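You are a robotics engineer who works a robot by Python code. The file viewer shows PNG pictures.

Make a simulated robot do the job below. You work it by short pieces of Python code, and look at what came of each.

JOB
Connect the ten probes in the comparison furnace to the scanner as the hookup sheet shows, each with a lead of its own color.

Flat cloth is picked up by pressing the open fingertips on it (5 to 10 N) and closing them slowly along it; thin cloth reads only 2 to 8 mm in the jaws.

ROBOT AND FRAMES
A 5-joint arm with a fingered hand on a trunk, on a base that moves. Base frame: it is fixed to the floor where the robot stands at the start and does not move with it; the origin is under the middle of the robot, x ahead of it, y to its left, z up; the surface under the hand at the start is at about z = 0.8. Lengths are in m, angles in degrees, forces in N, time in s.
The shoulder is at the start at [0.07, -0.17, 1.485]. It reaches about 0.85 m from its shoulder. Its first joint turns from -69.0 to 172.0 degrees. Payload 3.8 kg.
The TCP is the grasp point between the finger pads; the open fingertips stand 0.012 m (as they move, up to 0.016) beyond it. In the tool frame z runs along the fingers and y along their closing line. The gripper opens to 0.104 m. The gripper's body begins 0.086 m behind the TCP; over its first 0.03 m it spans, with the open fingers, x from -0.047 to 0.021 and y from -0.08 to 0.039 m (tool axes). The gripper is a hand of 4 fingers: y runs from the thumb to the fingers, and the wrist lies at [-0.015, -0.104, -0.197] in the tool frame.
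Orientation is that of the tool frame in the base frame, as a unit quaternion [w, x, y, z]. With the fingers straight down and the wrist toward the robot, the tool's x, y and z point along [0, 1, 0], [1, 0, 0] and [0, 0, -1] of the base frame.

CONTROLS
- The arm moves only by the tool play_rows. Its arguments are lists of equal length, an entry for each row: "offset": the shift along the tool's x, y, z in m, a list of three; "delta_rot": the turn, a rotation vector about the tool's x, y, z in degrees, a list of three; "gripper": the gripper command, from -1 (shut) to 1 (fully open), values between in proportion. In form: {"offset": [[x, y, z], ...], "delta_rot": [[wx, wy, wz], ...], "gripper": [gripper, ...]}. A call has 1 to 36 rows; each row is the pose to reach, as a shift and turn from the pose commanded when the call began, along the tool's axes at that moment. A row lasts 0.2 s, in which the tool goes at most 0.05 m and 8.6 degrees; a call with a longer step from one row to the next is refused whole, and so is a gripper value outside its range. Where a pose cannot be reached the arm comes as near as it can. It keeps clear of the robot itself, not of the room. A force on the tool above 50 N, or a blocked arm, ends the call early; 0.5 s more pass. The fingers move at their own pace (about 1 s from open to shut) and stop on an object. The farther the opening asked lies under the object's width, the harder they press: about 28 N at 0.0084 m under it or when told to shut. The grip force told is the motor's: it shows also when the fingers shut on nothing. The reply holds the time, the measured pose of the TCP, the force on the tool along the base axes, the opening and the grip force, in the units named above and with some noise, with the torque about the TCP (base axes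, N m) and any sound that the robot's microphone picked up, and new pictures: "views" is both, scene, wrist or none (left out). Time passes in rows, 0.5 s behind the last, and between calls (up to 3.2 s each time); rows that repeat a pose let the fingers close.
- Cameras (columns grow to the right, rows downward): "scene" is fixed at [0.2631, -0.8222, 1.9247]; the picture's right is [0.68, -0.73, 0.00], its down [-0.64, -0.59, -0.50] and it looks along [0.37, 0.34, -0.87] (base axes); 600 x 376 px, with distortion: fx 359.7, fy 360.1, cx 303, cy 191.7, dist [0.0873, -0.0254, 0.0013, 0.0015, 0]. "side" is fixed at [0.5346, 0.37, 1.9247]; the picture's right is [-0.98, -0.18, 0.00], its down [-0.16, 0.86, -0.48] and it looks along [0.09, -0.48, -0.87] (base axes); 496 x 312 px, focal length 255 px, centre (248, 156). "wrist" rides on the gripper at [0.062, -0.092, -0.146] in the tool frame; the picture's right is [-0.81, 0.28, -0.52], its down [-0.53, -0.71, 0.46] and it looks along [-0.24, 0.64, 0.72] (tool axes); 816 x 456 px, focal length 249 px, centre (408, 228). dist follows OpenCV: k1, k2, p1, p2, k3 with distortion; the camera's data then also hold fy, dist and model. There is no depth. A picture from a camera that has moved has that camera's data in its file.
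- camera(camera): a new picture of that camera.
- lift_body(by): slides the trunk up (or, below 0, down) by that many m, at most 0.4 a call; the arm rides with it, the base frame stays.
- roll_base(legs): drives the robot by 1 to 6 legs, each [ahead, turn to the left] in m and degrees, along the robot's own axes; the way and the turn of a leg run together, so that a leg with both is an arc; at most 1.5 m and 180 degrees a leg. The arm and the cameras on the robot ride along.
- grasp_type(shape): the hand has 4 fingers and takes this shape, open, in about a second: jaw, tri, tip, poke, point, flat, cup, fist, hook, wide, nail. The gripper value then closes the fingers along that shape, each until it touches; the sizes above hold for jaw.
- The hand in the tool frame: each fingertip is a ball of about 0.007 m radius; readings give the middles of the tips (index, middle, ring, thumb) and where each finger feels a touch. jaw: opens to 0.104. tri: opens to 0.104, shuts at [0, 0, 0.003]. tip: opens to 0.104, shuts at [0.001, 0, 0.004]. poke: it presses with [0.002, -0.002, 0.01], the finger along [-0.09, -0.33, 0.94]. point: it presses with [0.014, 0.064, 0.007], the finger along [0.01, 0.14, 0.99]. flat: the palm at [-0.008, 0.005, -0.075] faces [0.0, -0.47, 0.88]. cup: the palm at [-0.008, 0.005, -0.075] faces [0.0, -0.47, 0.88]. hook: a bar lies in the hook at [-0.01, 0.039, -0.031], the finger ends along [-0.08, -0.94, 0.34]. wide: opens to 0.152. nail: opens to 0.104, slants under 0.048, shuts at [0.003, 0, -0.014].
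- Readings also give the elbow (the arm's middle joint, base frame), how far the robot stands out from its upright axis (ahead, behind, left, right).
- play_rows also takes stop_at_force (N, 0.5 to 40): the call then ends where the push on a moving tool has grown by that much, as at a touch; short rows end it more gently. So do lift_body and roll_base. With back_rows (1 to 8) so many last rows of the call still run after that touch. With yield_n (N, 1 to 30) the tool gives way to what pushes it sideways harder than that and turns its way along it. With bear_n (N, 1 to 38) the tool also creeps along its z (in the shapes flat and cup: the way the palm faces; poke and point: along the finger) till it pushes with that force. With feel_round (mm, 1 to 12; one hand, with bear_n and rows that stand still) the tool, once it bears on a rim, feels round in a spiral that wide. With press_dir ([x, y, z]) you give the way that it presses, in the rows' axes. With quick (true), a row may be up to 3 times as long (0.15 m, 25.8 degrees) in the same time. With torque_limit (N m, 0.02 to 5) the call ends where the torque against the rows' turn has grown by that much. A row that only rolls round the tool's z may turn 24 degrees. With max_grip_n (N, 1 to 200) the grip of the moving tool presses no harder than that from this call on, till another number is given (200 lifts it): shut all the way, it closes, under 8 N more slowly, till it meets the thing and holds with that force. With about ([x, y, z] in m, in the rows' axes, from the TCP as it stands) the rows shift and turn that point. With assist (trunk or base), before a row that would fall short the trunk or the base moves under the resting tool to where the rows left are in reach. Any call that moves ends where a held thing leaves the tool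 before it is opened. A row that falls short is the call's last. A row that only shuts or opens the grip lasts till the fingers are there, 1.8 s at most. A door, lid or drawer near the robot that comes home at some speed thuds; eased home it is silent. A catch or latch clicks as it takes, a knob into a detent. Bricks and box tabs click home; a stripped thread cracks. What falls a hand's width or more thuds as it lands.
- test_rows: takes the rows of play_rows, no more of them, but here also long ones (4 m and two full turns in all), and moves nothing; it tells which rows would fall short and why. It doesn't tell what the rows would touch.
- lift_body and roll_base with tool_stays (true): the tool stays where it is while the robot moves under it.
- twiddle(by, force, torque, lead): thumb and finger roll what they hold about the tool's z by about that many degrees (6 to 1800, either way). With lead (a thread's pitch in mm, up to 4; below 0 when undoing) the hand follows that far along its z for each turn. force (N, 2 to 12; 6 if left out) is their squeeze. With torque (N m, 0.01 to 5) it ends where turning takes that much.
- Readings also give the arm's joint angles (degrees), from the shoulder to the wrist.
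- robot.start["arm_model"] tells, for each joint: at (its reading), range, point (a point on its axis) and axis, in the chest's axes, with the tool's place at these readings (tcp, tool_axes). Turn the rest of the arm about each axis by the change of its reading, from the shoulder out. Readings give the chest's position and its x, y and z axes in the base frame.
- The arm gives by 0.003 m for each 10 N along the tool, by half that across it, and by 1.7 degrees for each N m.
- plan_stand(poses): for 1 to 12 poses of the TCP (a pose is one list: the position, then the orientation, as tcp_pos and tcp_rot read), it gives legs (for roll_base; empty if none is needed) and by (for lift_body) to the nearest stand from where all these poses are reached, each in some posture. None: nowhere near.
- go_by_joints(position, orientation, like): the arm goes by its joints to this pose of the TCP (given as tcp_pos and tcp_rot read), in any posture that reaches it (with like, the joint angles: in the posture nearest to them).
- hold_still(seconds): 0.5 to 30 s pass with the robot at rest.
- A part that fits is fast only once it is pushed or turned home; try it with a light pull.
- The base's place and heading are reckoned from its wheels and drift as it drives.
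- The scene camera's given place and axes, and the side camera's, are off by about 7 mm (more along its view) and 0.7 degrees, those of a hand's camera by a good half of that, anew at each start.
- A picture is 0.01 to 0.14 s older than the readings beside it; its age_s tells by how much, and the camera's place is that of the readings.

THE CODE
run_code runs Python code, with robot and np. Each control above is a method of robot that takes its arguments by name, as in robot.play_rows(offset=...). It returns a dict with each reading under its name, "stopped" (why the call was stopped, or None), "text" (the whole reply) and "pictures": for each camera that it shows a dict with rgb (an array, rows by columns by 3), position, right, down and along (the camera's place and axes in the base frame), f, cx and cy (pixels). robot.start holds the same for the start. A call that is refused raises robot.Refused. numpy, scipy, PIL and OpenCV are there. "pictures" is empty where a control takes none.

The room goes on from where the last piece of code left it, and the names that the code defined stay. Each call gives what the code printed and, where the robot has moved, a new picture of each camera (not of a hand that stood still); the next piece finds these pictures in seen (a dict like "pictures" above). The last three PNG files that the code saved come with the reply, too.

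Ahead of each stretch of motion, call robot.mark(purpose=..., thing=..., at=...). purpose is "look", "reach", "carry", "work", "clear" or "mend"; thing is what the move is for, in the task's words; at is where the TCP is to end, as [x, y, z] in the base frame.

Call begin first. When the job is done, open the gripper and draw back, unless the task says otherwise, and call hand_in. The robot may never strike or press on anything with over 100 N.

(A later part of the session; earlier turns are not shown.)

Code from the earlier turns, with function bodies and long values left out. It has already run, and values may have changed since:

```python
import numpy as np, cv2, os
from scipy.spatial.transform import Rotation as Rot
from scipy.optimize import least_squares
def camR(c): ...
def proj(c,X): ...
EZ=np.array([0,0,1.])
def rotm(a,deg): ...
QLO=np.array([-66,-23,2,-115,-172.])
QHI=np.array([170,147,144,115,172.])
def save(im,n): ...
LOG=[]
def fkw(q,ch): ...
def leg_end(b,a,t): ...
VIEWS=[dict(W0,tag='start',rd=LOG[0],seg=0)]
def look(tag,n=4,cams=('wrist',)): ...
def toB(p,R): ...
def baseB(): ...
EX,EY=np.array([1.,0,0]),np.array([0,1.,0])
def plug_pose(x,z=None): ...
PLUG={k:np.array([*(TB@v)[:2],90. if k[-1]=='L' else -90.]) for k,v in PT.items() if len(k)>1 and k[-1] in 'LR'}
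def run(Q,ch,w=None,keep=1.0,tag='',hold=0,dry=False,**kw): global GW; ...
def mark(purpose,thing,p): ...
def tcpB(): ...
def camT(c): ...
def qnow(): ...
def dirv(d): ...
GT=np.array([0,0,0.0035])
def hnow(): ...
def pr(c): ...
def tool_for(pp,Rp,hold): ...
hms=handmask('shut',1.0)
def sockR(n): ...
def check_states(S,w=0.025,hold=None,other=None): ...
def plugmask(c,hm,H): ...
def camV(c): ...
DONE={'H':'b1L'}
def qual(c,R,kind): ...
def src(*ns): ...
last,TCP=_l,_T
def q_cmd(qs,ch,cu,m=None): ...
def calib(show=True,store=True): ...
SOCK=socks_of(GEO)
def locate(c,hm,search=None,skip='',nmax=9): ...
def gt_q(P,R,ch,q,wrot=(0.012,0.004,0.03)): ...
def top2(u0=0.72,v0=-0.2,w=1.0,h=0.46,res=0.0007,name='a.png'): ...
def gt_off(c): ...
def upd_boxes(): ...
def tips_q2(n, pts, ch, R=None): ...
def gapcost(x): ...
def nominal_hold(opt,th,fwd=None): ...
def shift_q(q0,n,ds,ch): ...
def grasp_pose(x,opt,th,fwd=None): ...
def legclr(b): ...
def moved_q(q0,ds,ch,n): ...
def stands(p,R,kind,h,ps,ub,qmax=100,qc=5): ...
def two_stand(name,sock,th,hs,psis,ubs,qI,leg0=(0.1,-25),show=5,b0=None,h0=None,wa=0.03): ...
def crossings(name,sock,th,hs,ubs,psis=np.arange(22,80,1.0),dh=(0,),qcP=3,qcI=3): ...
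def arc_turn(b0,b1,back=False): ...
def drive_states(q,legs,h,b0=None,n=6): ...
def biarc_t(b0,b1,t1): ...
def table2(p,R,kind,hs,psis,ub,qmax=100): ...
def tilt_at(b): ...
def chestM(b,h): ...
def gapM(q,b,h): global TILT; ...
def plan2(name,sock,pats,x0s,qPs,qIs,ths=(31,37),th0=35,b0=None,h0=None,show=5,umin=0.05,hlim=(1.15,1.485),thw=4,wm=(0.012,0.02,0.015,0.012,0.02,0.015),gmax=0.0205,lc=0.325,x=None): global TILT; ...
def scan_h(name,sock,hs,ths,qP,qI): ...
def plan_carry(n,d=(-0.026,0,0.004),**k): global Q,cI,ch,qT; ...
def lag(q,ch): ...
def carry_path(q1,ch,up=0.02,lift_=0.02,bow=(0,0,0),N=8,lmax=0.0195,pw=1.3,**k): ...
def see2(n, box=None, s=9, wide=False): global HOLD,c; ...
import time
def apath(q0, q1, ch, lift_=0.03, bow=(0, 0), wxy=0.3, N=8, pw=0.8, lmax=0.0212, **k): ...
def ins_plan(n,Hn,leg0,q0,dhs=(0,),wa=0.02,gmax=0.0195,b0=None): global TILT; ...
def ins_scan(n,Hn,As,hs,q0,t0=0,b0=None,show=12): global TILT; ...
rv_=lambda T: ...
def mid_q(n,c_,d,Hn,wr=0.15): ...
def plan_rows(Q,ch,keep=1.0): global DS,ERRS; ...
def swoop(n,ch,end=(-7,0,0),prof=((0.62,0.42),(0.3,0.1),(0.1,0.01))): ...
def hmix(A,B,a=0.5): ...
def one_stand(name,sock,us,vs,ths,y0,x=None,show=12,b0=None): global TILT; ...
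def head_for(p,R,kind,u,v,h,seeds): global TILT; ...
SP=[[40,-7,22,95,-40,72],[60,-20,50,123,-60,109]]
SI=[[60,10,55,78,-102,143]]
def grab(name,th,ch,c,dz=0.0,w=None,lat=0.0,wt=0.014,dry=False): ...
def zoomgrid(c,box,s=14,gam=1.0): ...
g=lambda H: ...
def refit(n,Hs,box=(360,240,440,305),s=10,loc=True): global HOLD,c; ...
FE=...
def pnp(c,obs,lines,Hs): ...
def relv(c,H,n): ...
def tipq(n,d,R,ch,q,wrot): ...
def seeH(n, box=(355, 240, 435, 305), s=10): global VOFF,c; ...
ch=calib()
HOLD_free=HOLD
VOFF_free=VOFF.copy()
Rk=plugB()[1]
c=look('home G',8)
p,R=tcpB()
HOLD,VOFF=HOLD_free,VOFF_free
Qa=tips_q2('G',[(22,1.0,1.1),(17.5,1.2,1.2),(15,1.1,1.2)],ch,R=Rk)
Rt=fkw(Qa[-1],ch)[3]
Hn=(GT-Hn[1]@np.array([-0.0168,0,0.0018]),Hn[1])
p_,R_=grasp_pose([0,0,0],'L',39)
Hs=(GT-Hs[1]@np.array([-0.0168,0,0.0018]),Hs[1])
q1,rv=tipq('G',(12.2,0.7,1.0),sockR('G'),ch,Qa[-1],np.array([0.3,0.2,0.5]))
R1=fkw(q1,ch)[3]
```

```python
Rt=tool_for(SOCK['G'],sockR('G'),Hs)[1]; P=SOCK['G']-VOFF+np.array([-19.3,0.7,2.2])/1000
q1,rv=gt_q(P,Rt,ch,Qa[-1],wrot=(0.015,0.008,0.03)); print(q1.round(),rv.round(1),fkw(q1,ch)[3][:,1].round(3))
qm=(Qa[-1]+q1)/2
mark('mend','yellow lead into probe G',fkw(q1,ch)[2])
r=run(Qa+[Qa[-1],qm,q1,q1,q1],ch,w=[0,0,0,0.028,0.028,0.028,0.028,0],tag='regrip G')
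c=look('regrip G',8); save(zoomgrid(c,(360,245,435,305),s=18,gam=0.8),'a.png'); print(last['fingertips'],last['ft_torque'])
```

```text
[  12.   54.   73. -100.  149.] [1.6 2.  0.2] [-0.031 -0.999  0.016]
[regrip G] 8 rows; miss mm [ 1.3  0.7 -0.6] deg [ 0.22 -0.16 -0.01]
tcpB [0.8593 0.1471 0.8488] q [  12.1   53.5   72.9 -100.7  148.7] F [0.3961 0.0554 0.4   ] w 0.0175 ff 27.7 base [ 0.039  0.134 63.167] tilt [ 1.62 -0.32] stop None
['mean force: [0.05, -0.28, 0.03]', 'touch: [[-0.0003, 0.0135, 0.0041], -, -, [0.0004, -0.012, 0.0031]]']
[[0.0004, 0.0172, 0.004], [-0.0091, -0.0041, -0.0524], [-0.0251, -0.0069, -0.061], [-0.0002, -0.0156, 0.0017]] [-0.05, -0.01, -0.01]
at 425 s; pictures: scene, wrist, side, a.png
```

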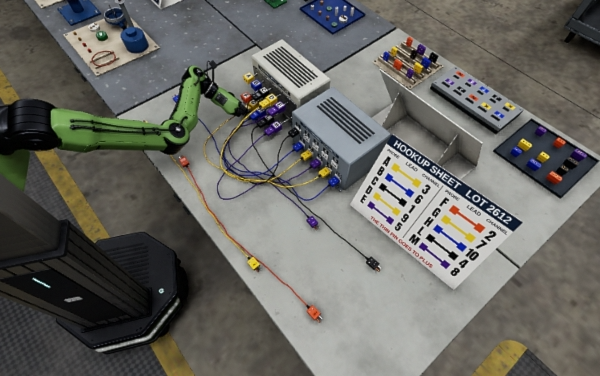

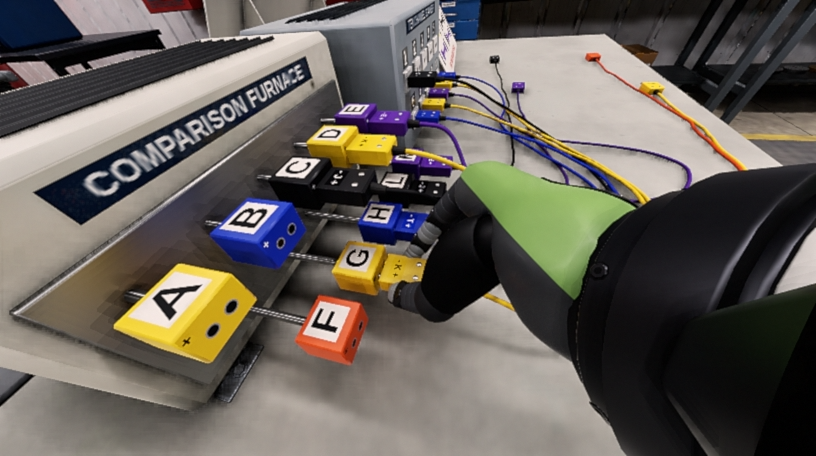

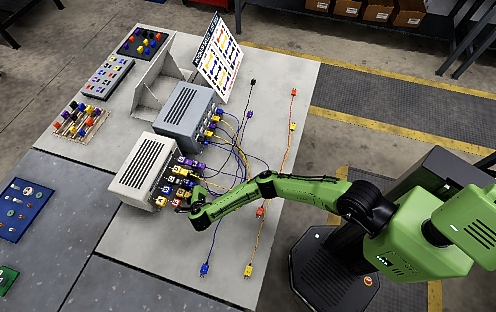

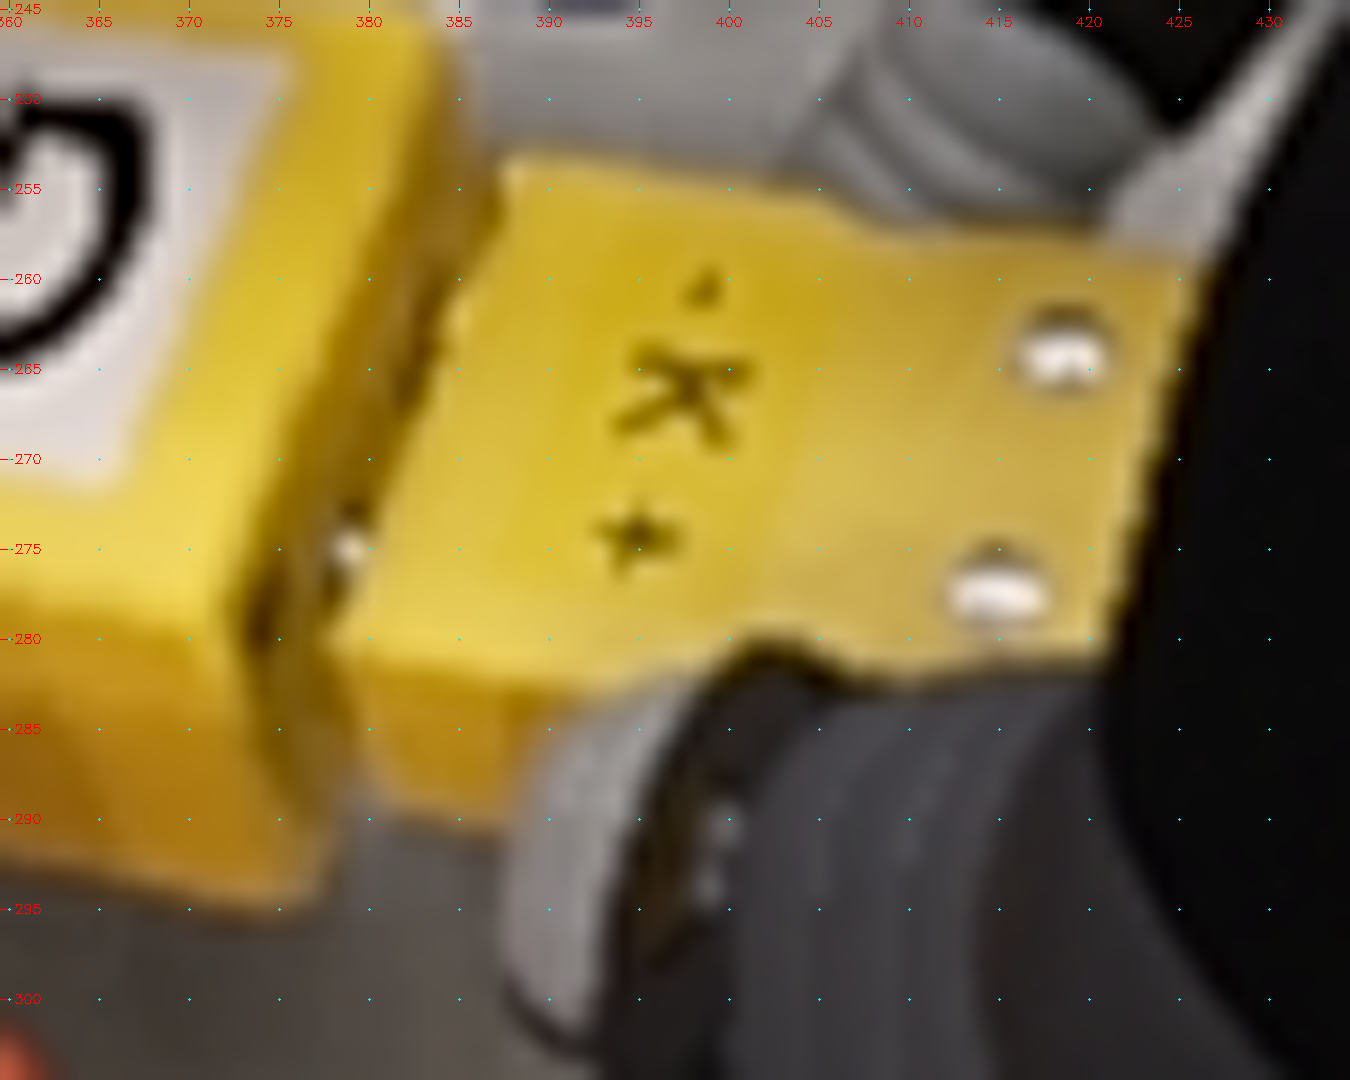

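```python
ch=calib(); qRe=qnow()
mark('work','yellow lead into probe G',tcpB()[0]+[0.003,0,0])
r=run(shift_q(qRe,'G',[(4,0.5,0.3),(8,1.0,0.7),(11.5,1.4,1.0)],ch),ch,tag='home G c',hold=1)
c=look('home G',8); save(zoomgrid(c,(360,245,435,305),s=18,gam=0.8),'a.png'); print(last['fingertips'],last['ft_torque'])
```

```text
calib dp [-0.2  2.8 -1.7] dr [ 0.   0.2 -0.1] err 10.8 bias [-3.1  0.4  7.7 -5.3  2.8]
[home G c] 4 rows; miss mm [-6.4 -0.7 -0.6] deg [-0.53  0.49 -0.36]
tcpB [0.8644 0.1476 0.8492] q [ 14.1  53.3  70.3 -99.5 147.3] F [-14.4749  -2.6317  -1.1   ] w 0.0169 ff 28.2 base [ 0.039  0.134 63.067] tilt [ 1.48 -0.33] stop None
['touch: [[0.0002, 0.0137, 0.0043], -, -, [-0.002, -0.0108, 0.0017]]', 'heard: snap']
[[0.0002, 0.018, 0.0038], [-0.0077, -0.0032, -0.0583], [-0.0255, -0.0049, -0.0656], [-0.0018, -0.0149, 0.002]] [0.03, 0.02, -0.17]
at 426 s; pictures: scene, wrist, side, a.png
```

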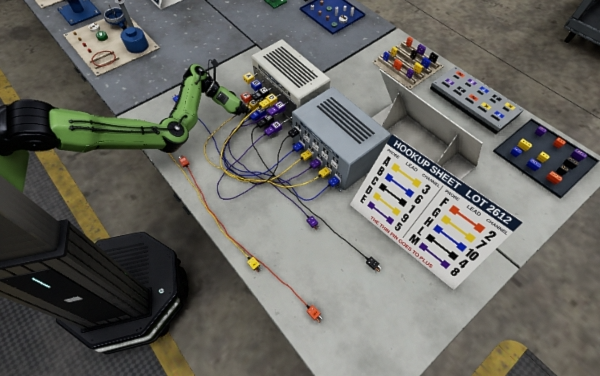

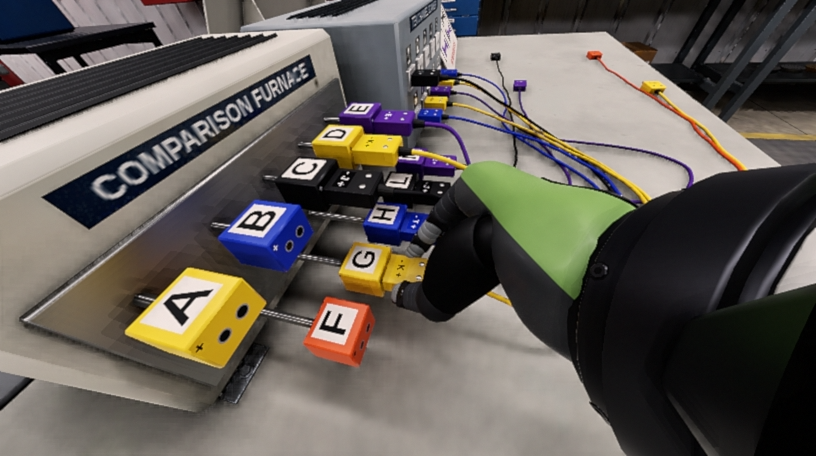

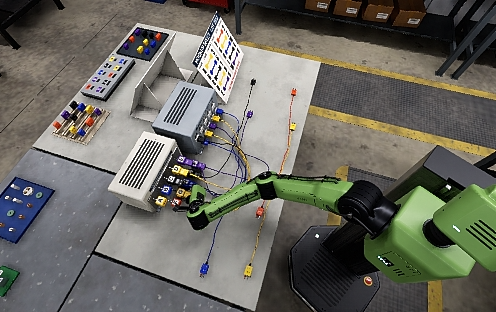

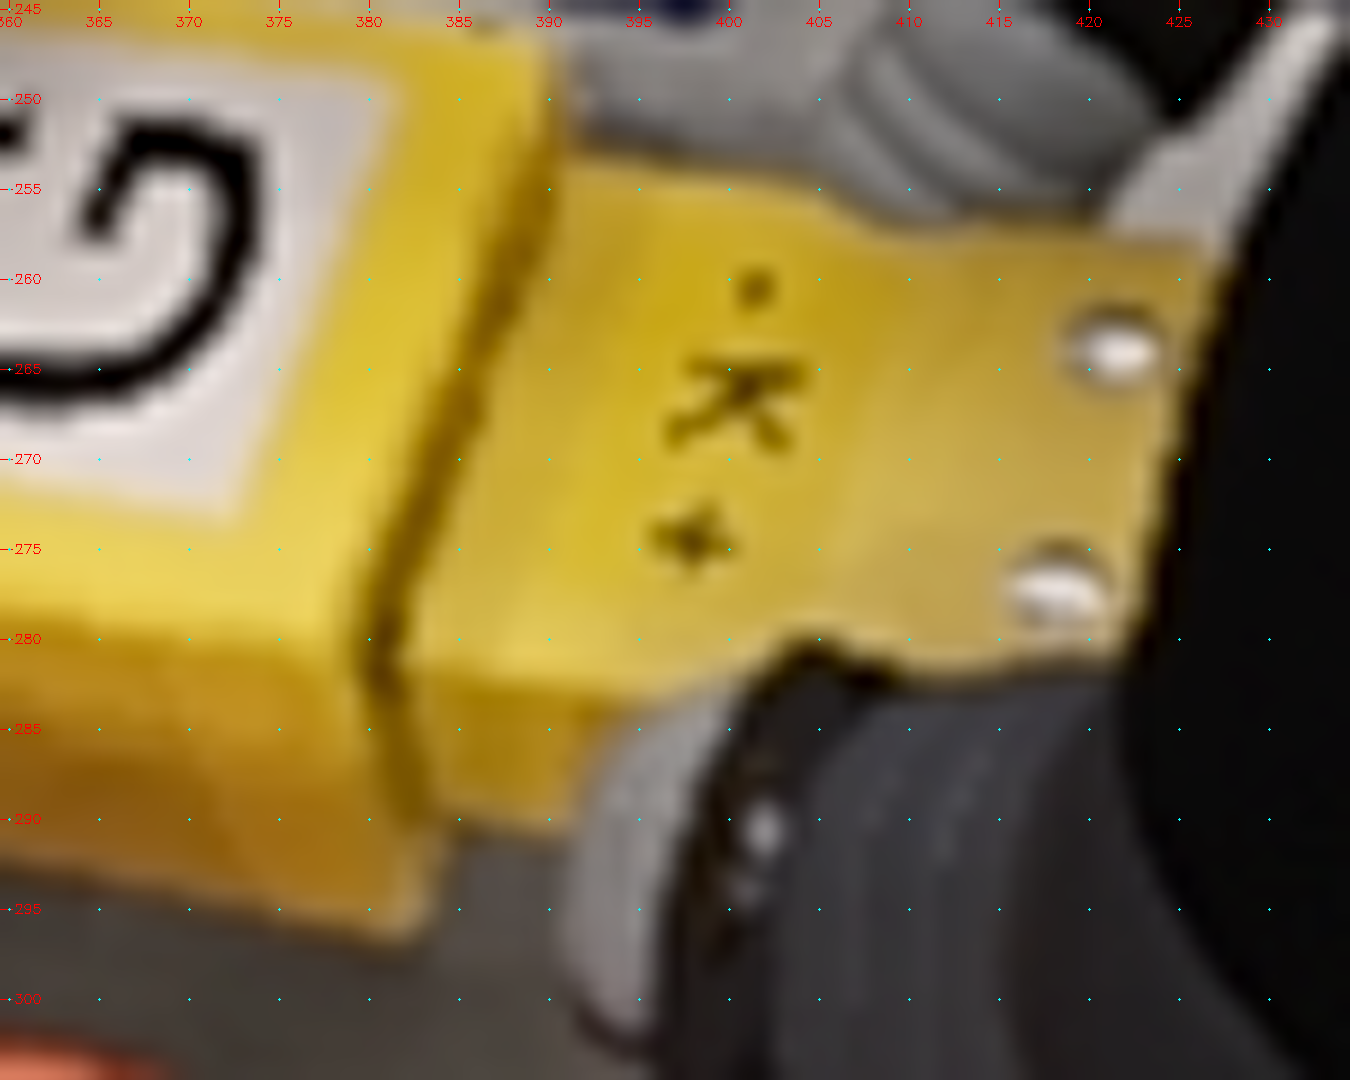

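```python
DONE['G']='y1L'; upd_boxes()
cR=[v for v in VIEWS if v['tag']=='regrip G'][-1]
locate(cR,plugmask(cR,hms,Hs),nmax=8)
oR_=dict(far=((387.4,253.3),0.5),near=((377.8,280.5),0.5),bot=((380.9,289.6),0.6),minus=((398.6,260.6),0.3),plus=((394.9,274.2),0.3),s1=((418.6,263.8),0.3),s2=((414.8,277.0),0.3))
HR=pnp(cR,oR_,[],Hs); relv(cR,HR,'G'); print('gt_off',(gt_off(cR)*1000).round(1))
cv_=camV(cR); ct=camT(cR); Rb=camR(cv_).T@camR(ct); T=np.array(cR['rd']['fingertips'])[[0,3]].mean(0); pm=cv_['position']+Rb@(T-ct['position'])
f=lambda y:np.concatenate([(proj(cv_,SOCK['G']+y/1000+sockR('G')@FE[n])-uv)/sd for n,(uv,sd) in oR_.items()]+[[((pm-SOCK['G'])[1]*1000-y[1])/0.4]])
s=least_squares(f,np.zeros(3)); print('plug front centre from G',s.x.round(2),s.fun.round(1))
TILT=rotm(EX,1.6)@rotm(np.array([0,1.,0]),0.45)
top2(u0=0.66,v0=-0.1,w=1.2,h=0.45,res=0.0007)
```

```text
located: shift [-0. -0. -0.] view [ 0.1 -0.3 -0.4 -0.5 -0.9 -0.8] px {'A': 0.31, 'B': 0.25, 'F': 0.34, 'C': 0.14, 'D': 0.69, 'H': 0.17, 'L': 0.2, 'E': 0.33}
turn from free [3.4 1.8 1.7] sd [1.2 1.2 0.7] res [ 0.7  0.5  0.5 -0.4 -0.2 -0.9 -0.1  0.4  0.1 -0.1 -1.  -0.7  0.5  0.6 -0.4] fingertips in plug [[-17.3, -16.6, 0.6], [-17.4, 16.3, 1.4]]
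  tips [12.58  1.06  1.06] rpy [0.5 0.4 1.2] pinch [-19.3   0.2   2.2]
gt_off [ 0.2 -0.4 -0.3]
plug front centre from G [-1.88  0.36  1.24] [ 1.5 -0.4  0.1 -1.2 -0.6 -1.9  0.6 -0.  -0.3 -0.4 -0.6  0.3 -0.3  1.8 -0.4]
at 426 s; pictures: a.png
```

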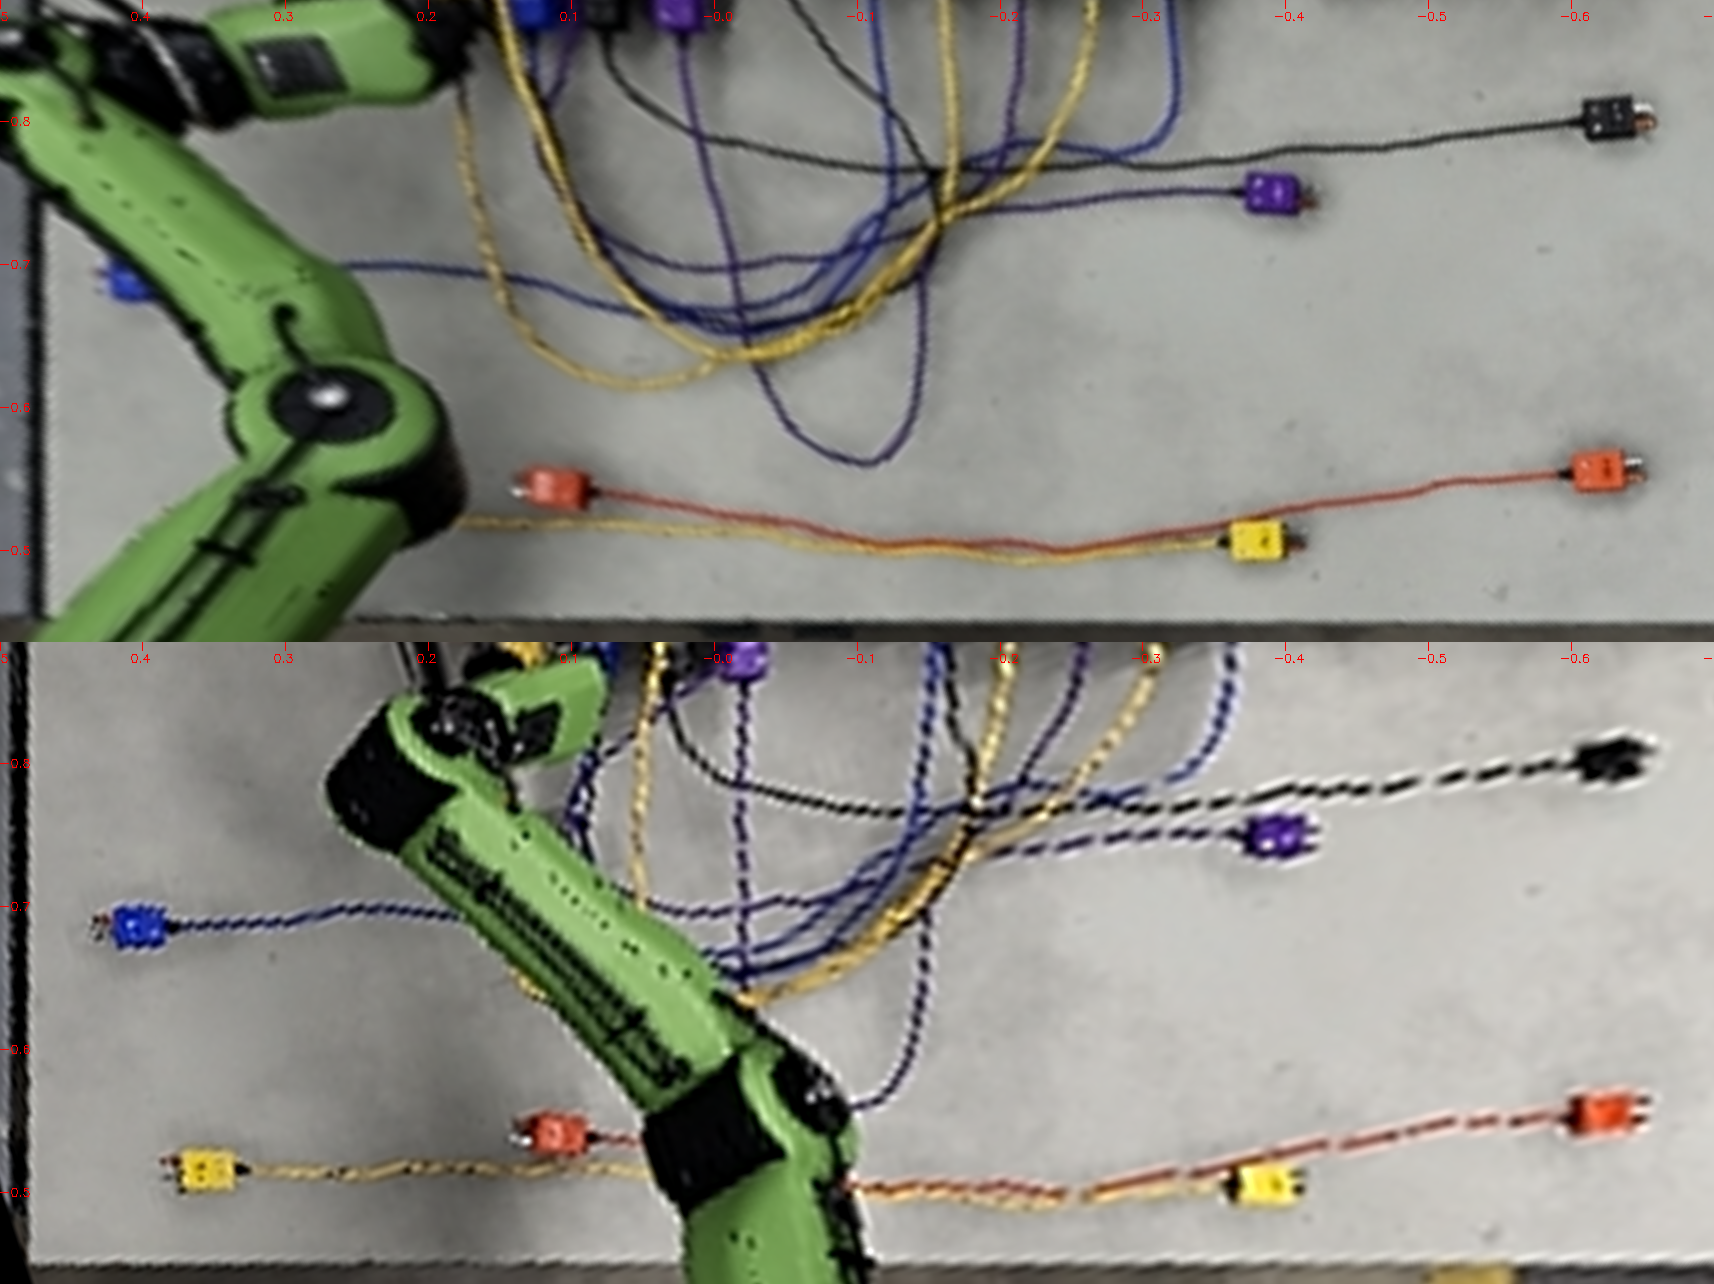

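```python
t0=time.time()
x0s=[(0,-30,0,0,35,0),(-0.08,-25,0,0.05,30,0),(0.06,-30,0.05,-0.03,35,0)]
out=plan2('oL','F',('1010','1110','1011','1000','1100'),x0s,[[-15,22,115,-45,72]],[[10,55,78,-102,146]],ths=(33,38),th0=36,show=8,umin=0.0)
print(time.time()-t0)
```

```text
1110: total 8.6 tilt 36.7 res 0.0 moves [  0.032 -29.947   0.072   0.138  26.087  -0.   ]
a 0.032 t -29.9 h 1.288 b [ 0.06   0.158 33.107] q [-39.  45. 115. -22.  92.] k [ 0.9  1.2 -0.8] ax [-0.2  0.8  0.5] s 0.16 gap 21 qc 0.7 tot 1.3
a 0.138 t 26.1 h 1.288 b [ 0.155  0.256 59.195] q [ -12.   50.   97. -106.  162.] k [ 0.  -1.2  0.9] ax [0.8 0.6 0.2] s 0.18 gap 21 qc 1.3 tot 2.0
1110: total 8.7 tilt 36.2 res 0.0 moves [  0.032 -29.636   0.076   0.155  24.896   0.   ]
a 0.032 t -29.6 h 1.292 b [ 0.06   0.157 33.419] q [-39.  44. 115. -22.  91.] k [ 0.9  1.1 -0.8] ax [-0.1  0.8  0.5] s 0.16 gap 21 qc 0.6 tot 1.3
a 0.155 t 24.9 h 1.292 b [ 0.167  0.268 58.315] q [ -14.   50.   99. -106.  163.] k [ 0.1 -1.1  0.9] ax [0.7 0.7 0.1] s 0.18 gap 21 qc 1.5 tot 2.2
1010: total 9.6 tilt 33.0 res 0.1 moves [ -0.066 -22.155  -0.      0.087  25.098  -0.   ]
a -0.066 t -22.2 h 1.216 b [-0.001  0.082 40.899] q [-36.  61. 125. -42. 111.] k [-0.9 -1.8  0.5] ax [ 0.6 -0.8 -0.1] s 0.11 gap 25 qc 0.8 tot 3.4
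a 0.087 t 25.1 h 1.216 b [ 0.05   0.152 65.998] q [  13.   53.   75. -106.  145.] k [ 0.7  1.4 -0.5] ax [-0.9 -0.3 -0.4] s 0.18 gap 19 qc 1.7 tot 1.8
1011: total 10.6 tilt 33.0 res 0.1 moves [ -0.066 -22.159   0.      0.107  23.771   0.016]
a -0.066 t -22.2 h 1.216 b [-0.001  0.082 40.895] q [-36.  61. 125. -42. 111.] k [-0.9 -1.8  0.5] ax [ 0.6 -0.8 -0.1] s 0.11 gap 25 qc 0.8 tot 3.4
a 0.107 t 23.8 h 1.232 b [ 0.063  0.167 64.666] q [  10.   52.   77. -106.  146.] k [ 0.6  1.3 -0.5] ax [-0.9 -0.4 -0.4] s 0.18 gap 21 qc 1.4 tot 1.9
42.42736053466797
at 426 s; pictures: none, as the robot has not moved
```

```python
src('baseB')
DATA={}
for d in LOG:
    if np.linalg.norm(d['wrist_force'])>3: continue
    b=d['robot x, y, heading']; key=tuple(np.round([b[0]*50,b[1]*50,b[2]/3]))
    Rb=rotm(EZ,b[2]); A=np.array(d['chest axes']).T; tl=Rot.from_matrix(Rb.T@A).as_rotvec(degrees=True)
    p_,R_=toB(np.array([b[0],b[1],0]),Rb); DATA[key]=(np.array([p_[0],p_[1],np.degrees(np.arctan2(R_[1,0],R_[0,0]))]),tl[:2])
for b,tl in DATA.values(): print(b.round(3),tl.round(2),rv_(tilt_at(b))[:2])
```

```text
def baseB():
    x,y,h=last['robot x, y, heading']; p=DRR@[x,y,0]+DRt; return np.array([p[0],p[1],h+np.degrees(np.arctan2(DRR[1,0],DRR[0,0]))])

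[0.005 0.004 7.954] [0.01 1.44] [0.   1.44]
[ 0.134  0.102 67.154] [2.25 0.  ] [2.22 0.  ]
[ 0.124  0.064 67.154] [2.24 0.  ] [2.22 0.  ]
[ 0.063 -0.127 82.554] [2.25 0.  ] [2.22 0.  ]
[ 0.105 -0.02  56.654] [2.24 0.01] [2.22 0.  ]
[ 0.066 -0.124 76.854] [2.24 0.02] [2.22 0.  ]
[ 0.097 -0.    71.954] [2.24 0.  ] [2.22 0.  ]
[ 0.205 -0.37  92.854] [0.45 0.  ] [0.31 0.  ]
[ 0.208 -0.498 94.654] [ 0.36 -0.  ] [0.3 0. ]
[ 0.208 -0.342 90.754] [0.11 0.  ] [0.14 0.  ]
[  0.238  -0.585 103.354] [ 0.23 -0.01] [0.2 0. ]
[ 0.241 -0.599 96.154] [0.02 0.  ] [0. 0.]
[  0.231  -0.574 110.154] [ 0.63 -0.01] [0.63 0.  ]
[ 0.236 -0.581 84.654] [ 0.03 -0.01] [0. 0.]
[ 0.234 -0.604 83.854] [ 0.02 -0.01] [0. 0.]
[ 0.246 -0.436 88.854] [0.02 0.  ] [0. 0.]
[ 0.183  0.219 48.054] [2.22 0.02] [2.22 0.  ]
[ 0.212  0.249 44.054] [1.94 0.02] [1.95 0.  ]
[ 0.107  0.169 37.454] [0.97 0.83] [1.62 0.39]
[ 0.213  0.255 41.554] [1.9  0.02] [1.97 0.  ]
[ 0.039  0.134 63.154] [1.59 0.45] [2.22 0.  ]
at 426 s; pictures: none, as the robot has not moved
```

```python
def tilt_m(b,P):
    a_,b_,u0,sl,wd,gr,gp=P; e=dirv(b[2])[:2]; l=np.array([-e[1],e[0]]); H={}
    for k_,(sa,sb) in dict(FL=(1,1),FR=(1,-1),RL=(-1,1),RR=(-1,-1)).items():
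        p=np.array(b[:2])+sa*a_*e+sb*b_*l; H[k_]=np.clip((u0+sl*p[1]-p[0])/wd,0,1)
    if H['RL']+H['FR']>=H['FL']+H['RR']: ro,pi=H['RL']-H['RR'],H['RR']-H['FR']
    else: ro,pi=H['FL']-H['FR'],H['RR']-H['FR']
    return np.array([gr*ro,gp*pi])
rng=np.random.default_rng(0); fits=[]
for i in range(60):
    P0=np.r_[rng.uniform(0.12,0.26),rng.uniform(0.09,0.2),rng.uniform(0.05,0.16),rng.uniform(-0.1,0.1),rng.uniform(0.06,0.2),2.23,1.44]
    s=least_squares(lambda P:np.concatenate([tilt_m(b,P)-tl for b,tl in DATA.values()]+[[(P[0]/P[1]-P[5]/P[6])*0.3]]),P0,x_scale=[.01]*5+[.1,.1]); fits.append((s.cost,s.x))
fits.sort(key=lambda f:f[0])
for f_ in fits[:40:5]: print(round(f_[0],4),f_[1].round(3))
PT_=fits[0][1]
for b,tl in DATA.values(): print(b.round(3),tl.round(2),tilt_m(b,PT_).round(2))
```

```text
0.012 [0.185 0.116 0.102 0.016 0.126 2.239 1.437]
0.012 [0.185 0.116 0.102 0.016 0.126 2.239 1.437]
0.012 [0.185 0.116 0.102 0.016 0.126 2.239 1.437]
0.012 [0.185 0.116 0.102 0.016 0.126 2.239 1.437]
0.012 [0.185 0.116 0.102 0.016 0.126 2.239 1.437]
0.012 [0.185 0.116 0.102 0.016 0.126 2.239 1.437]
0.012 [0.185 0.116 0.102 0.016 0.126 2.239 1.437]
0.012 [0.185 0.116 0.102 0.016 0.126 2.239 1.437]
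[0.005 0.004 7.954] [0.01 1.44] [0.   1.44]
[ 0.134  0.102 67.154] [2.25 0.  ] [2.24 0.  ]
[ 0.124  0.064 67.154] [2.24 0.  ] [2.24 0.  ]
[ 0.063 -0.127 82.554] [2.25 0.  ] [2.24 0.  ]
[ 0.105 -0.02  56.654] [2.24 0.01] [2.24 0.  ]
[ 0.066 -0.124 76.854] [2.24 0.02] [2.24 0.  ]
[ 0.097 -0.    71.954] [2.24 0.  ] [2.24 0.  ]
[ 0.205 -0.37  92.854] [0.45 0.  ] [0.35 0.  ]
[ 0.208 -0.498 94.654] [ 0.36 -0.  ] [0.35 0.  ]
[ 0.208 -0.342 90.754] [0.11 0.  ] [0.19 0.  ]
[  0.238  -0.585 103.354] [ 0.23 -0.01] [0.24 0.  ]
[ 0.241 -0.599 96.154] [0.02 0.  ] [0. 0.]
[  0.231  -0.574 110.154] [ 0.63 -0.01] [0.66 0.  ]
[ 0.236 -0.581 84.654] [ 0.03 -0.01] [0. 0.]
[ 0.234 -0.604 83.854] [ 0.02 -0.01] [0. 0.]
[ 0.246 -0.436 88.854] [0.02 0.  ] [0. 0.]
[ 0.183  0.219 48.054] [2.22 0.02] [2.24 0.  ]
[ 0.212  0.249 44.054] [1.94 0.02] [1.91 0.  ]
[ 0.107  0.169 37.454] [0.97 0.83] [0.98 0.81]
[ 0.213  0.255 41.554] [1.9  0.02] [1.94 0.  ]
[ 0.039  0.134 63.154] [1.59 0.45] [1.59 0.47]
at 426 s; pictures: none, as the robot has not moved
```

```python
def tilt_at(b): return Rot.from_rotvec(np.radians(np.r_[tilt_m(b,PT_),0])).as_matrix()
TILT=tilt_at(baseB())
t0=time.time()
x0s=[(0,-30,0,0,35,0),(-0.08,-25,0,0.05,30,0),(0.06,-30,0.05,-0.03,35,0)]
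out=plan2('oL','F',('1010','1110','1011'),x0s,[[-15,22,115,-45,72],[-36,55,120,-35,100]],[[10,55,78,-102,146]],ths=(33,38),th0=36,show=8,umin=0.0)
print(time.time()-t0)
u,v=baseB()[:2]
for h in(1.215,1.25,1.29):
    for th in(33,36):
        a=head_for(*grasp_pose(PLUG['oL'],'L',th),'pick',u,v,h,SP); b=head_for(*tool_for(SOCK['F']-[0.006,0,0],sockR('F'),nominal_hold('L',th)),'ins',u,v,h,SI); print(h,th); pr(a); pr(b)
```

```text
1010: total 8.5 tilt 33.0 res 0.1 moves [ -0.065 -22.103  -0.      0.094  23.867  -0.   ]
a -0.065 t -22.1 h 1.216 b [-0.001  0.083 40.951] q [-35.  60. 126. -43. 109.] k [-0.9 -1.8  0.4] ax [ 0.6 -0.8 -0.1] s 0.10 gap 24 qc 0.7 tot 2.6
a 0.094 t 23.9 h 1.216 b [ 0.055  0.157 64.818] q [  13.   53.   76. -106.  144.] k [ 0.7  1.3 -0.5] ax [-0.9 -0.3 -0.4] s 0.18 gap 9 qc 1.5 tot 1.5
1110: total 9.2 tilt 34.6 res 0.0 moves [ -0.063 -23.853  -0.03    0.07   27.037  -0.   ]
a -0.063 t -23.9 h 1.186 b [-0.001  0.085 39.201] q [-36.  68. 130. -43. 117.] k [-0.9 -2.6  0.9] ax [ 0.7 -0.7  0.1] s 0.10 gap 21 qc 1.5 tot 2.1
a 0.070 t 27.0 h 1.186 b [ 0.041  0.14  66.238] q [  16.   55.   74. -106.  143.] k [ 0.8  1.4 -0.4] ax [-0.8 -0.3 -0.5] s 0.18 gap 8 qc 2.1 tot 2.1
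1011: total 9.5 tilt 33.0 res 0.1 moves [ -0.065 -22.107   0.      0.128  22.274   0.031]
a -0.065 t -22.1 h 1.216 b [-0.001  0.083 40.947] q [-35.  60. 126. -43. 109.] k [-0.9 -1.8  0.4] ax [ 0.6 -0.8 -0.1] s 0.10 gap 24 qc 0.7 tot 2.6
a 0.128 t 22.3 h 1.247 b [ 0.077  0.183 63.221] q [   7.   51.   80. -105.  148.] k [ 0.5  1.3 -0.6] ax [-0.8 -0.4 -0.3] s 0.18 gap 21 qc 1.2 tot 1.7
1110: total 10.1 tilt 37.6 res 0.2 moves [ -0.063 -24.522  -0.022   0.098  25.953   0.   ]
a -0.063 t -24.5 h 1.194 b [-0.001  0.085 38.533] q [-35.  63. 127. -39. 114.] k [-1.  -2.4  0.8] ax [ 0.7 -0.8 -0. ] s 0.12 gap 23 qc 1.3 tot 2.6
a 0.098 t 26.0 h 1.194 b [ 0.06   0.161 64.485] q [   9.   55.   82. -108.  148.] k [ 0.6  1.4 -0.5] ax [-0.8 -0.4 -0.5] s 0.18 gap 8 qc 2.4 tot 2.4
70.73294353485107
1.215 33
a 0.000 t 0.0 h 1.215 b [ 0.039  0.134 33.105] q [-39.  60. 128. -37. 105.] k [ 1.1  2.2 -1. ] ax [-0.6  0.8  0.1] s 0.12 gap 25 qc 1.4 tot 4.0
a 0.000 t 0.0 h 1.215 b [ 0.039  0.134 67.593] q [  15.   54.   70. -103.  144.] k [-0.8 -1.4  0.5] ax [0.9 0.3 0.4] s 0.17 gap 10 qc 1.5 tot 1.5
1.215 36
a 0.000 t 0.0 h 1.215 b [ 0.039  0.134 32.335] q [-39.  59. 126. -33. 106.] k [ 1.2  2.3 -1.1] ax [-0.5  0.8  0.2] s 0.13 gap 25 qc 1.7 tot 4.2
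a 0.000 t 0.0 h 1.215 b [ 0.039  0.134 68.117] q [  12.   55.   72. -103.  148.] k [ 0.7  1.4 -0.5] ax [-0.8 -0.3 -0.5] s 0.18 gap 10 qc 1.4 tot 1.4
1.25 33
a 0.000 t 0.0 h 1.250 b [ 0.039  0.134 34.544] q [-38.  53. 122. -33.  99.] k [ 1.   1.5 -0.7] ax [-0.4  0.9  0.3] s 0.13 gap 27 qc 0.8 tot 4.4
a 0.000 t 0.0 h 1.250 b [ 0.039  0.134 68.948] q [ 13.  52.  65. -99. 147.] k [-0.8 -1.3  0.6] ax [0.9 0.3 0.4] s 0.17 gap 14 qc 1.5 tot 1.5
1.25 36
a 0.000 t 0.0 h 1.250 b [ 0.039  0.134 33.93 ] q [-38.  52. 120. -28.  99.] k [ 1.1  1.6 -0.9] ax [-0.3  0.9  0.4] s 0.15 gap 26 qc 1.0 tot 4.5
a 0.000 t 0.0 h 1.250 b [ 0.039  0.134 69.612] q [ 10.  53.  68. -98. 151.] k [ 0.7  1.3 -0.7] ax [-0.8 -0.4 -0.4] s 0.17 gap 15 qc 1.4 tot 1.4
1.29 33
a 0.000 t 0.0 h 1.290 b [ 0.039  0.134 36.092] q [-37.  46. 115. -27.  92.] k [ 0.9  1.  -0.6] ax [-0.2  0.9  0.4] s 0.15 gap 27 qc 0.4 tot 4.3
a 0.000 t 0.0 h 1.290 b [ 0.039  0.134 70.971] q [ 11.  51.  60. -93. 150.] k [-0.8 -1.2  0.7] ax [0.9 0.4 0.4] s 0.16 gap 21 qc 1.5 tot 2.1
1.29 36
a 0.000 t 0.0 h 1.290 b [ 0.039  0.134 35.71 ] q [-37.  45. 113. -23.  94.] k [ 0.9  1.1 -0.7] ax [-0.2  0.9  0.5] s 0.16 gap 27 qc 0.5 tot 4.4
a 0.000 t 0.0 h 1.290 b [ 0.039  0.134 71.787] q [  8.  52.  62. -93. 154.] k [-0.7 -1.2  0.8] ax [0.8 0.4 0.3] s 0.16 gap 22 qc 1.4 tot 2.4
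at 426 s; pictures: none, as the robot has not moved
```

```python
def pick_scan(name,th,As,hs,seeds,b0=None,x=None,show=14):
    global TILT
    b0=baseB() if b0 is None else b0; p,R=grasp_pose(PLUG[name] if x is None else x,name[-1],th); out=[]; T_=TILT
    for h in hs:
      for y0 in seeds:
        for a in As:
            def f(y):
                b=np.array(leg_end(b0,a,y[0])); pp,RR=fkw(y[1:],chestM(b,h))[2:]
                return np.r_[(pp-p)*1000,Rot.from_matrix(RR@R.T).as_rotvec(degrees=True)]
            bd=(np.r_[-120,QLO+4],np.r_[120,QHI-4]); s=least_squares(f,np.clip(y0,bd[0]+.1,bd[1]-.1),bounds=bd,x_scale=5,max_nfev=40)
            if np.linalg.norm(s.fun)>1 or any(o['a']==a and o['h']==h and abs(o['t']-s.x[0])<1 for o in out): continue
            y=s.x; b=np.array(leg_end(b0,a,y[0])); TILT=tilt_at(b); d=dict(a=a,t=y[0],h=h,b=b,q=y[1:]); qual(d,R,'pick'); d['tot']=d['qc']+gapcost(d)+(0 if legclr(b)>0.325 and b[0]<0.262 else 20)+0.8*(abs(h-hnow())>0.003)+4*abs(a)+abs(y[0])/12; out.append(d)
    TILT=T_; out.sort(key=lambda d:d['tot'])
    for d in out[:show]: pr(d)
    return out
o=pick_scan('oL',35,np.arange(-0.3,0.16,0.04),[hnow(),1.26],[[-25,-15,22,115,-45,72],[-25,-36,55,120,-35,100],[0,-20,50,123,-60,109]],show=24)
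```

```text
a -0.100 t -18.7 h 1.216 b [-0.02   0.054 44.337] q [-33.  58. 125. -44. 110.] k [-0.8 -1.5  0.2] ax [ 0.6 -0.8 -0.1] s 0.10 gap 24 qc 0.5 tot 4.4
a -0.060 t -23.4 h 1.216 b [ 0.002  0.087 39.638] q [-35.  59. 125. -40. 109.] k [ 0.9  1.8 -0.6] ax [-0.6  0.8  0.1] s 0.11 gap 24 qc 0.8 tot 5.1
a -0.140 t -14.1 h 1.216 b [-0.039  0.018 48.911] q [-30.  58. 124. -48. 112.] k [0.7 1.2 0. ] ax [-0.5  0.8  0.2] s 0.09 gap 26 qc 0.3 tot 5.6
a -0.300 t 5.0 h 1.216 b [-0.085 -0.139 68.1  ] q [-29.  66. 115. -54. 131.] k [0.5 0.9 0.3] ax [-0.7  0.8 -0. ] s 0.07 gap 27 qc 0.5 tot 6.4
a -0.020 t -28.2 h 1.216 b [ 0.026  0.119 34.849] q [-38.  60. 126. -35. 107.] k [ 1.1  2.2 -0.9] ax [-0.5  0.8  0.1] s 0.13 gap 26 qc 1.3 tot 6.7
a 0.100 t -38.2 h 1.260 b [ 0.109  0.202 24.816] q [-45.  50. 124. -23.  90.] k [-1.2 -2.   1.4] ax [ 0.2 -0.9 -0.5] s 0.16 gap 21 qc 1.8 tot 6.7
a 0.020 t -32.7 h 1.216 b [ 0.052  0.148 30.387] q [-40.  59. 128. -33. 104.] k [ 1.3  2.4 -1.2] ax [-0.5  0.8  0.2] s 0.13 gap 24 qc 1.8 tot 6.8
a -0.300 t 1.8 h 1.260 b [-0.093 -0.136 64.885] q [-18.  49. 106. -49. 109.] k [0.6 0.3 0.4] ax [-0.4  0.9  0.3] s 0.11 gap 28 qc 0.2 tot 6.9
a 0.140 t -41.6 h 1.260 b [ 0.14   0.226 21.469] q [-48.  50. 125. -22.  87.] k [-1.3 -2.3  1.7] ax [ 0.2 -0.9 -0.5] s 0.17 gap 14 qc 2.4 tot 7.3
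a 0.060 t -37.1 h 1.216 b [ 0.081  0.175 25.972] q [-42.  59. 130. -31. 100.] k [-1.4 -2.7  1.5] ax [ 0.5 -0.8 -0.2] s 0.14 gap 23 qc 2.5 tot 7.4
a 0.100 t -41.2 h 1.216 b [ 0.111  0.2   21.816] q [-45.  58. 132. -29.  97.] k [-1.6 -3.   1.8] ax [ 0.5 -0.8 -0.2] s 0.15 gap 20 qc 3.4 tot 7.7
a -0.020 t -26.4 h 1.260 b [ 0.026  0.119 36.625] q [-36.  51. 118. -30.  99.] k [ 1.   1.3 -0.6] ax [-0.3  0.9  0.4] s 0.14 gap 27 qc 0.6 tot 7.7
a 0.020 t -30.6 h 1.260 b [ 0.052  0.148 32.499] q [-39.  50. 120. -27.  96.] k [ 1.1  1.5 -0.9] ax [-0.3  0.9  0.4] s 0.15 gap 26 qc 0.9 tot 7.8
a -0.060 t -22.3 h 1.260 b [ 0.002  0.087 40.735] q [-33.  49. 118. -34.  99.] k [ 0.9  1.1 -0.3] ax [-0.3  0.9  0.4] s 0.13 gap 28 qc 0.4 tot 7.9
a 0.060 t -34.6 h 1.260 b [ 0.08   0.176 28.422] q [-42.  50. 122. -25.  93.] k [-1.2 -1.8  1.2] ax [ 0.3 -0.9 -0.4] s 0.16 gap 25 qc 1.4 tot 7.9
a 0.140 t -44.8 h 1.216 b [ 0.142  0.223 18.272] q [-47.  58. 134. -28.  93.] k [-1.7 -3.4  2.1] ax [ 0.5 -0.8 -0.2] s 0.15 gap 14 qc 4.4 tot 8.7
a -0.180 t -9.7 h 1.216 b [-0.056 -0.019 53.395] q [-29.  59. 123. -51. 115.] k [0.6 1.1 0.2] ax [-0.5  0.8  0.1] s 0.08 gap 31 qc 0.2 tot 9.2
a -0.100 t -18.4 h 1.260 b [-0.02   0.053 44.674] q [-30.  48. 118. -39.  99.] k [ 0.8  0.9 -0.1] ax [-0.3  0.9  0.4] s 0.12 gap 30 qc 0.2 tot 9.3
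a -0.260 t -0.3 h 1.216 b [-0.08  -0.098 62.742] q [-28.  63. 118. -53. 124.] k [0.5 0.9 0.3] ax [-0.6  0.8  0.1] s 0.07 gap 32 qc 0.3 tot 9.9
a -0.260 t -2.9 h 1.260 b [-0.085 -0.095 60.131] q [-19.  47. 110. -48. 105.] k [0.7 0.3 0.4] ax [-0.3  0.9  0.4] s 0.11 gap 31 qc 0.2 tot 9.9
a -0.220 t -5.1 h 1.216 b [-0.069 -0.058 57.982] q [-28.  60. 120. -52. 119.] k [0.6 1.  0.2] ax [-0.6  0.8  0.1] s 0.08 gap 32 qc 0.2 tot 10.1
a -0.140 t -14.6 h 1.260 b [-0.04   0.018 48.409] q [-27.  46. 117. -43.  99.] k [0.7 0.6 0.1] ax [-0.3  0.9  0.4] s 0.11 gap 32 qc 0.2 tot 12.0
a -0.220 t -7.0 h 1.260 b [-0.073 -0.056 56.099] q [-21.  46. 112. -47. 103.] k [0.7 0.4 0.3] ax [-0.3  0.9  0.4] s 0.11 gap 33 qc 0.1 tot 12.0
a -0.180 t -10.9 h 1.260 b [-0.058 -0.018 52.142] q [-24.  46. 115. -46. 100.] k [0.7 0.5 0.2] ax [-0.3  0.9  0.4] s 0.11 gap 34 qc 0.1 tot 13.6
at 426 s; pictures: none, as the robot has not moved
```

```python
def lagM(q,b,h):
    cu=(np.array([b[0],b[1],h-0.002]),rotm(EZ,b[2])); ch_=chestM(b,h); qc=q_cmd(q,ch_,cu); return np.linalg.norm(fkw(qc,cu)[2]-fkw(q,ch_)[2])
print('check now',lagM(qnow(),baseB(),hnow()),lag(qnow(),ch))
for d in o[:12]: print(round(d['a'],2),round(d['t'],1),round(d['h'],3),round(d['gap']*1000),round(lagM(d['q'],d['b'],d['h'])*1000,1))
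for dy in(-5,5):
    for th in(33,38):
        oo=pick_scan('oL',th,[-0.14,-0.10,-0.06,0.0,0.08],[hnow()],[[-25,-36,55,120,-35,100]],x=PLUG['oL']+[0,0,dy],show=0)
        for d in oo: print(dy,th,round(d['a'],2),round(d['t'],1),d['q'].round(),round(d['qc'],1),round(d['gap']*1000),round(lagM(d['q'],d['b'],d['h'])*1000,1))
print(PLUG['oL'])
```

```text
check now 0.014315717883229646 0.014710808189354078
-0.1 -18.7 1.216 24 23.5
-0.06 -23.4 1.216 24 23.8
-0.14 -14.1 1.216 26 25.2
-0.3 5.0 1.216 27 26.5
-0.02 -28.2 1.216 26 25.1
0.1 -38.2 1.26 21 20.2
0.02 -32.7 1.216 24 24.1
-0.3 1.8 1.26 28 27.8
0.14 -41.6 1.26 14 14.2
0.06 -37.1 1.216 23 23.0
0.1 -41.2 1.216 20 20.2
-0.02 -26.4 1.26 27 26.7
-5 33 -0.1 -18.6 [-30.  53. 127. -53. 106.] 0.2 25 24.8
-5 33 -0.06 -23.2 [-33.  54. 128. -49. 106.] 0.3 25 24.5
-5 33 0.0 -30.3 [-36.  55. 129. -43. 103.] 0.6 26 25.4
-5 33 0.08 -39.3 [-42.  53. 133. -38.  95.] 1.3 24 23.4
-5 33 -0.14 -14.2 [-26.  52. 126. -57. 107.] 0.2 28 26.7
-5 38 -0.1 -20.7 [-29.  50. 125. -46. 106.] 0.2 26 25.1
-5 38 -0.06 -25.0 [-32.  52. 125. -41. 105.] 0.4 25 24.9
-5 38 0.0 -31.7 [-36.  53. 127. -36. 103.] 0.8 26 25.3
-5 38 -0.14 -16.6 [-25.  49. 124. -50. 105.] 0.2 28 26.9
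-5 38 0.08 -40.3 [-42.  53. 131. -31.  97.] 1.9 23 22.9
5 33 -0.1 -17.8 [-36.  65. 124. -41. 113.] 1.0 22 21.9
5 33 -0.14 -13.1 [-34.  65. 124. -45. 116.] 0.7 24 23.6
5 33 -0.06 -22.6 [-38.  65. 125. -36. 111.] 1.6 23 22.7
5 33 0.0 -29.7 [-41.  65. 126. -31. 107.] 2.8 24 23.9
5 33 0.08 -38.6 [-45.  64. 130. -27.  99.] 4.8 22 21.7
5 38 -0.14 -14.8 [-32.  61. 121. -38. 114.] 0.8 24 23.7
5 38 -0.1 -19.3 [-35.  62. 122. -34. 112.] 1.2 24 23.1
5 38 -0.06 -23.9 [-37.  63. 122. -29. 111.] 2.0 24 23.6
5 38 0.0 -30.7 [-40.  63. 123. -24. 107.] 3.6 24 24.0
5 38 0.08 -39.3 [-45.  63. 127. -20. 101.] 6.8 22 21.7
[ 0.5419  0.108  91.2024]
at 426 s; pictures: none, as the robot has not moved
```

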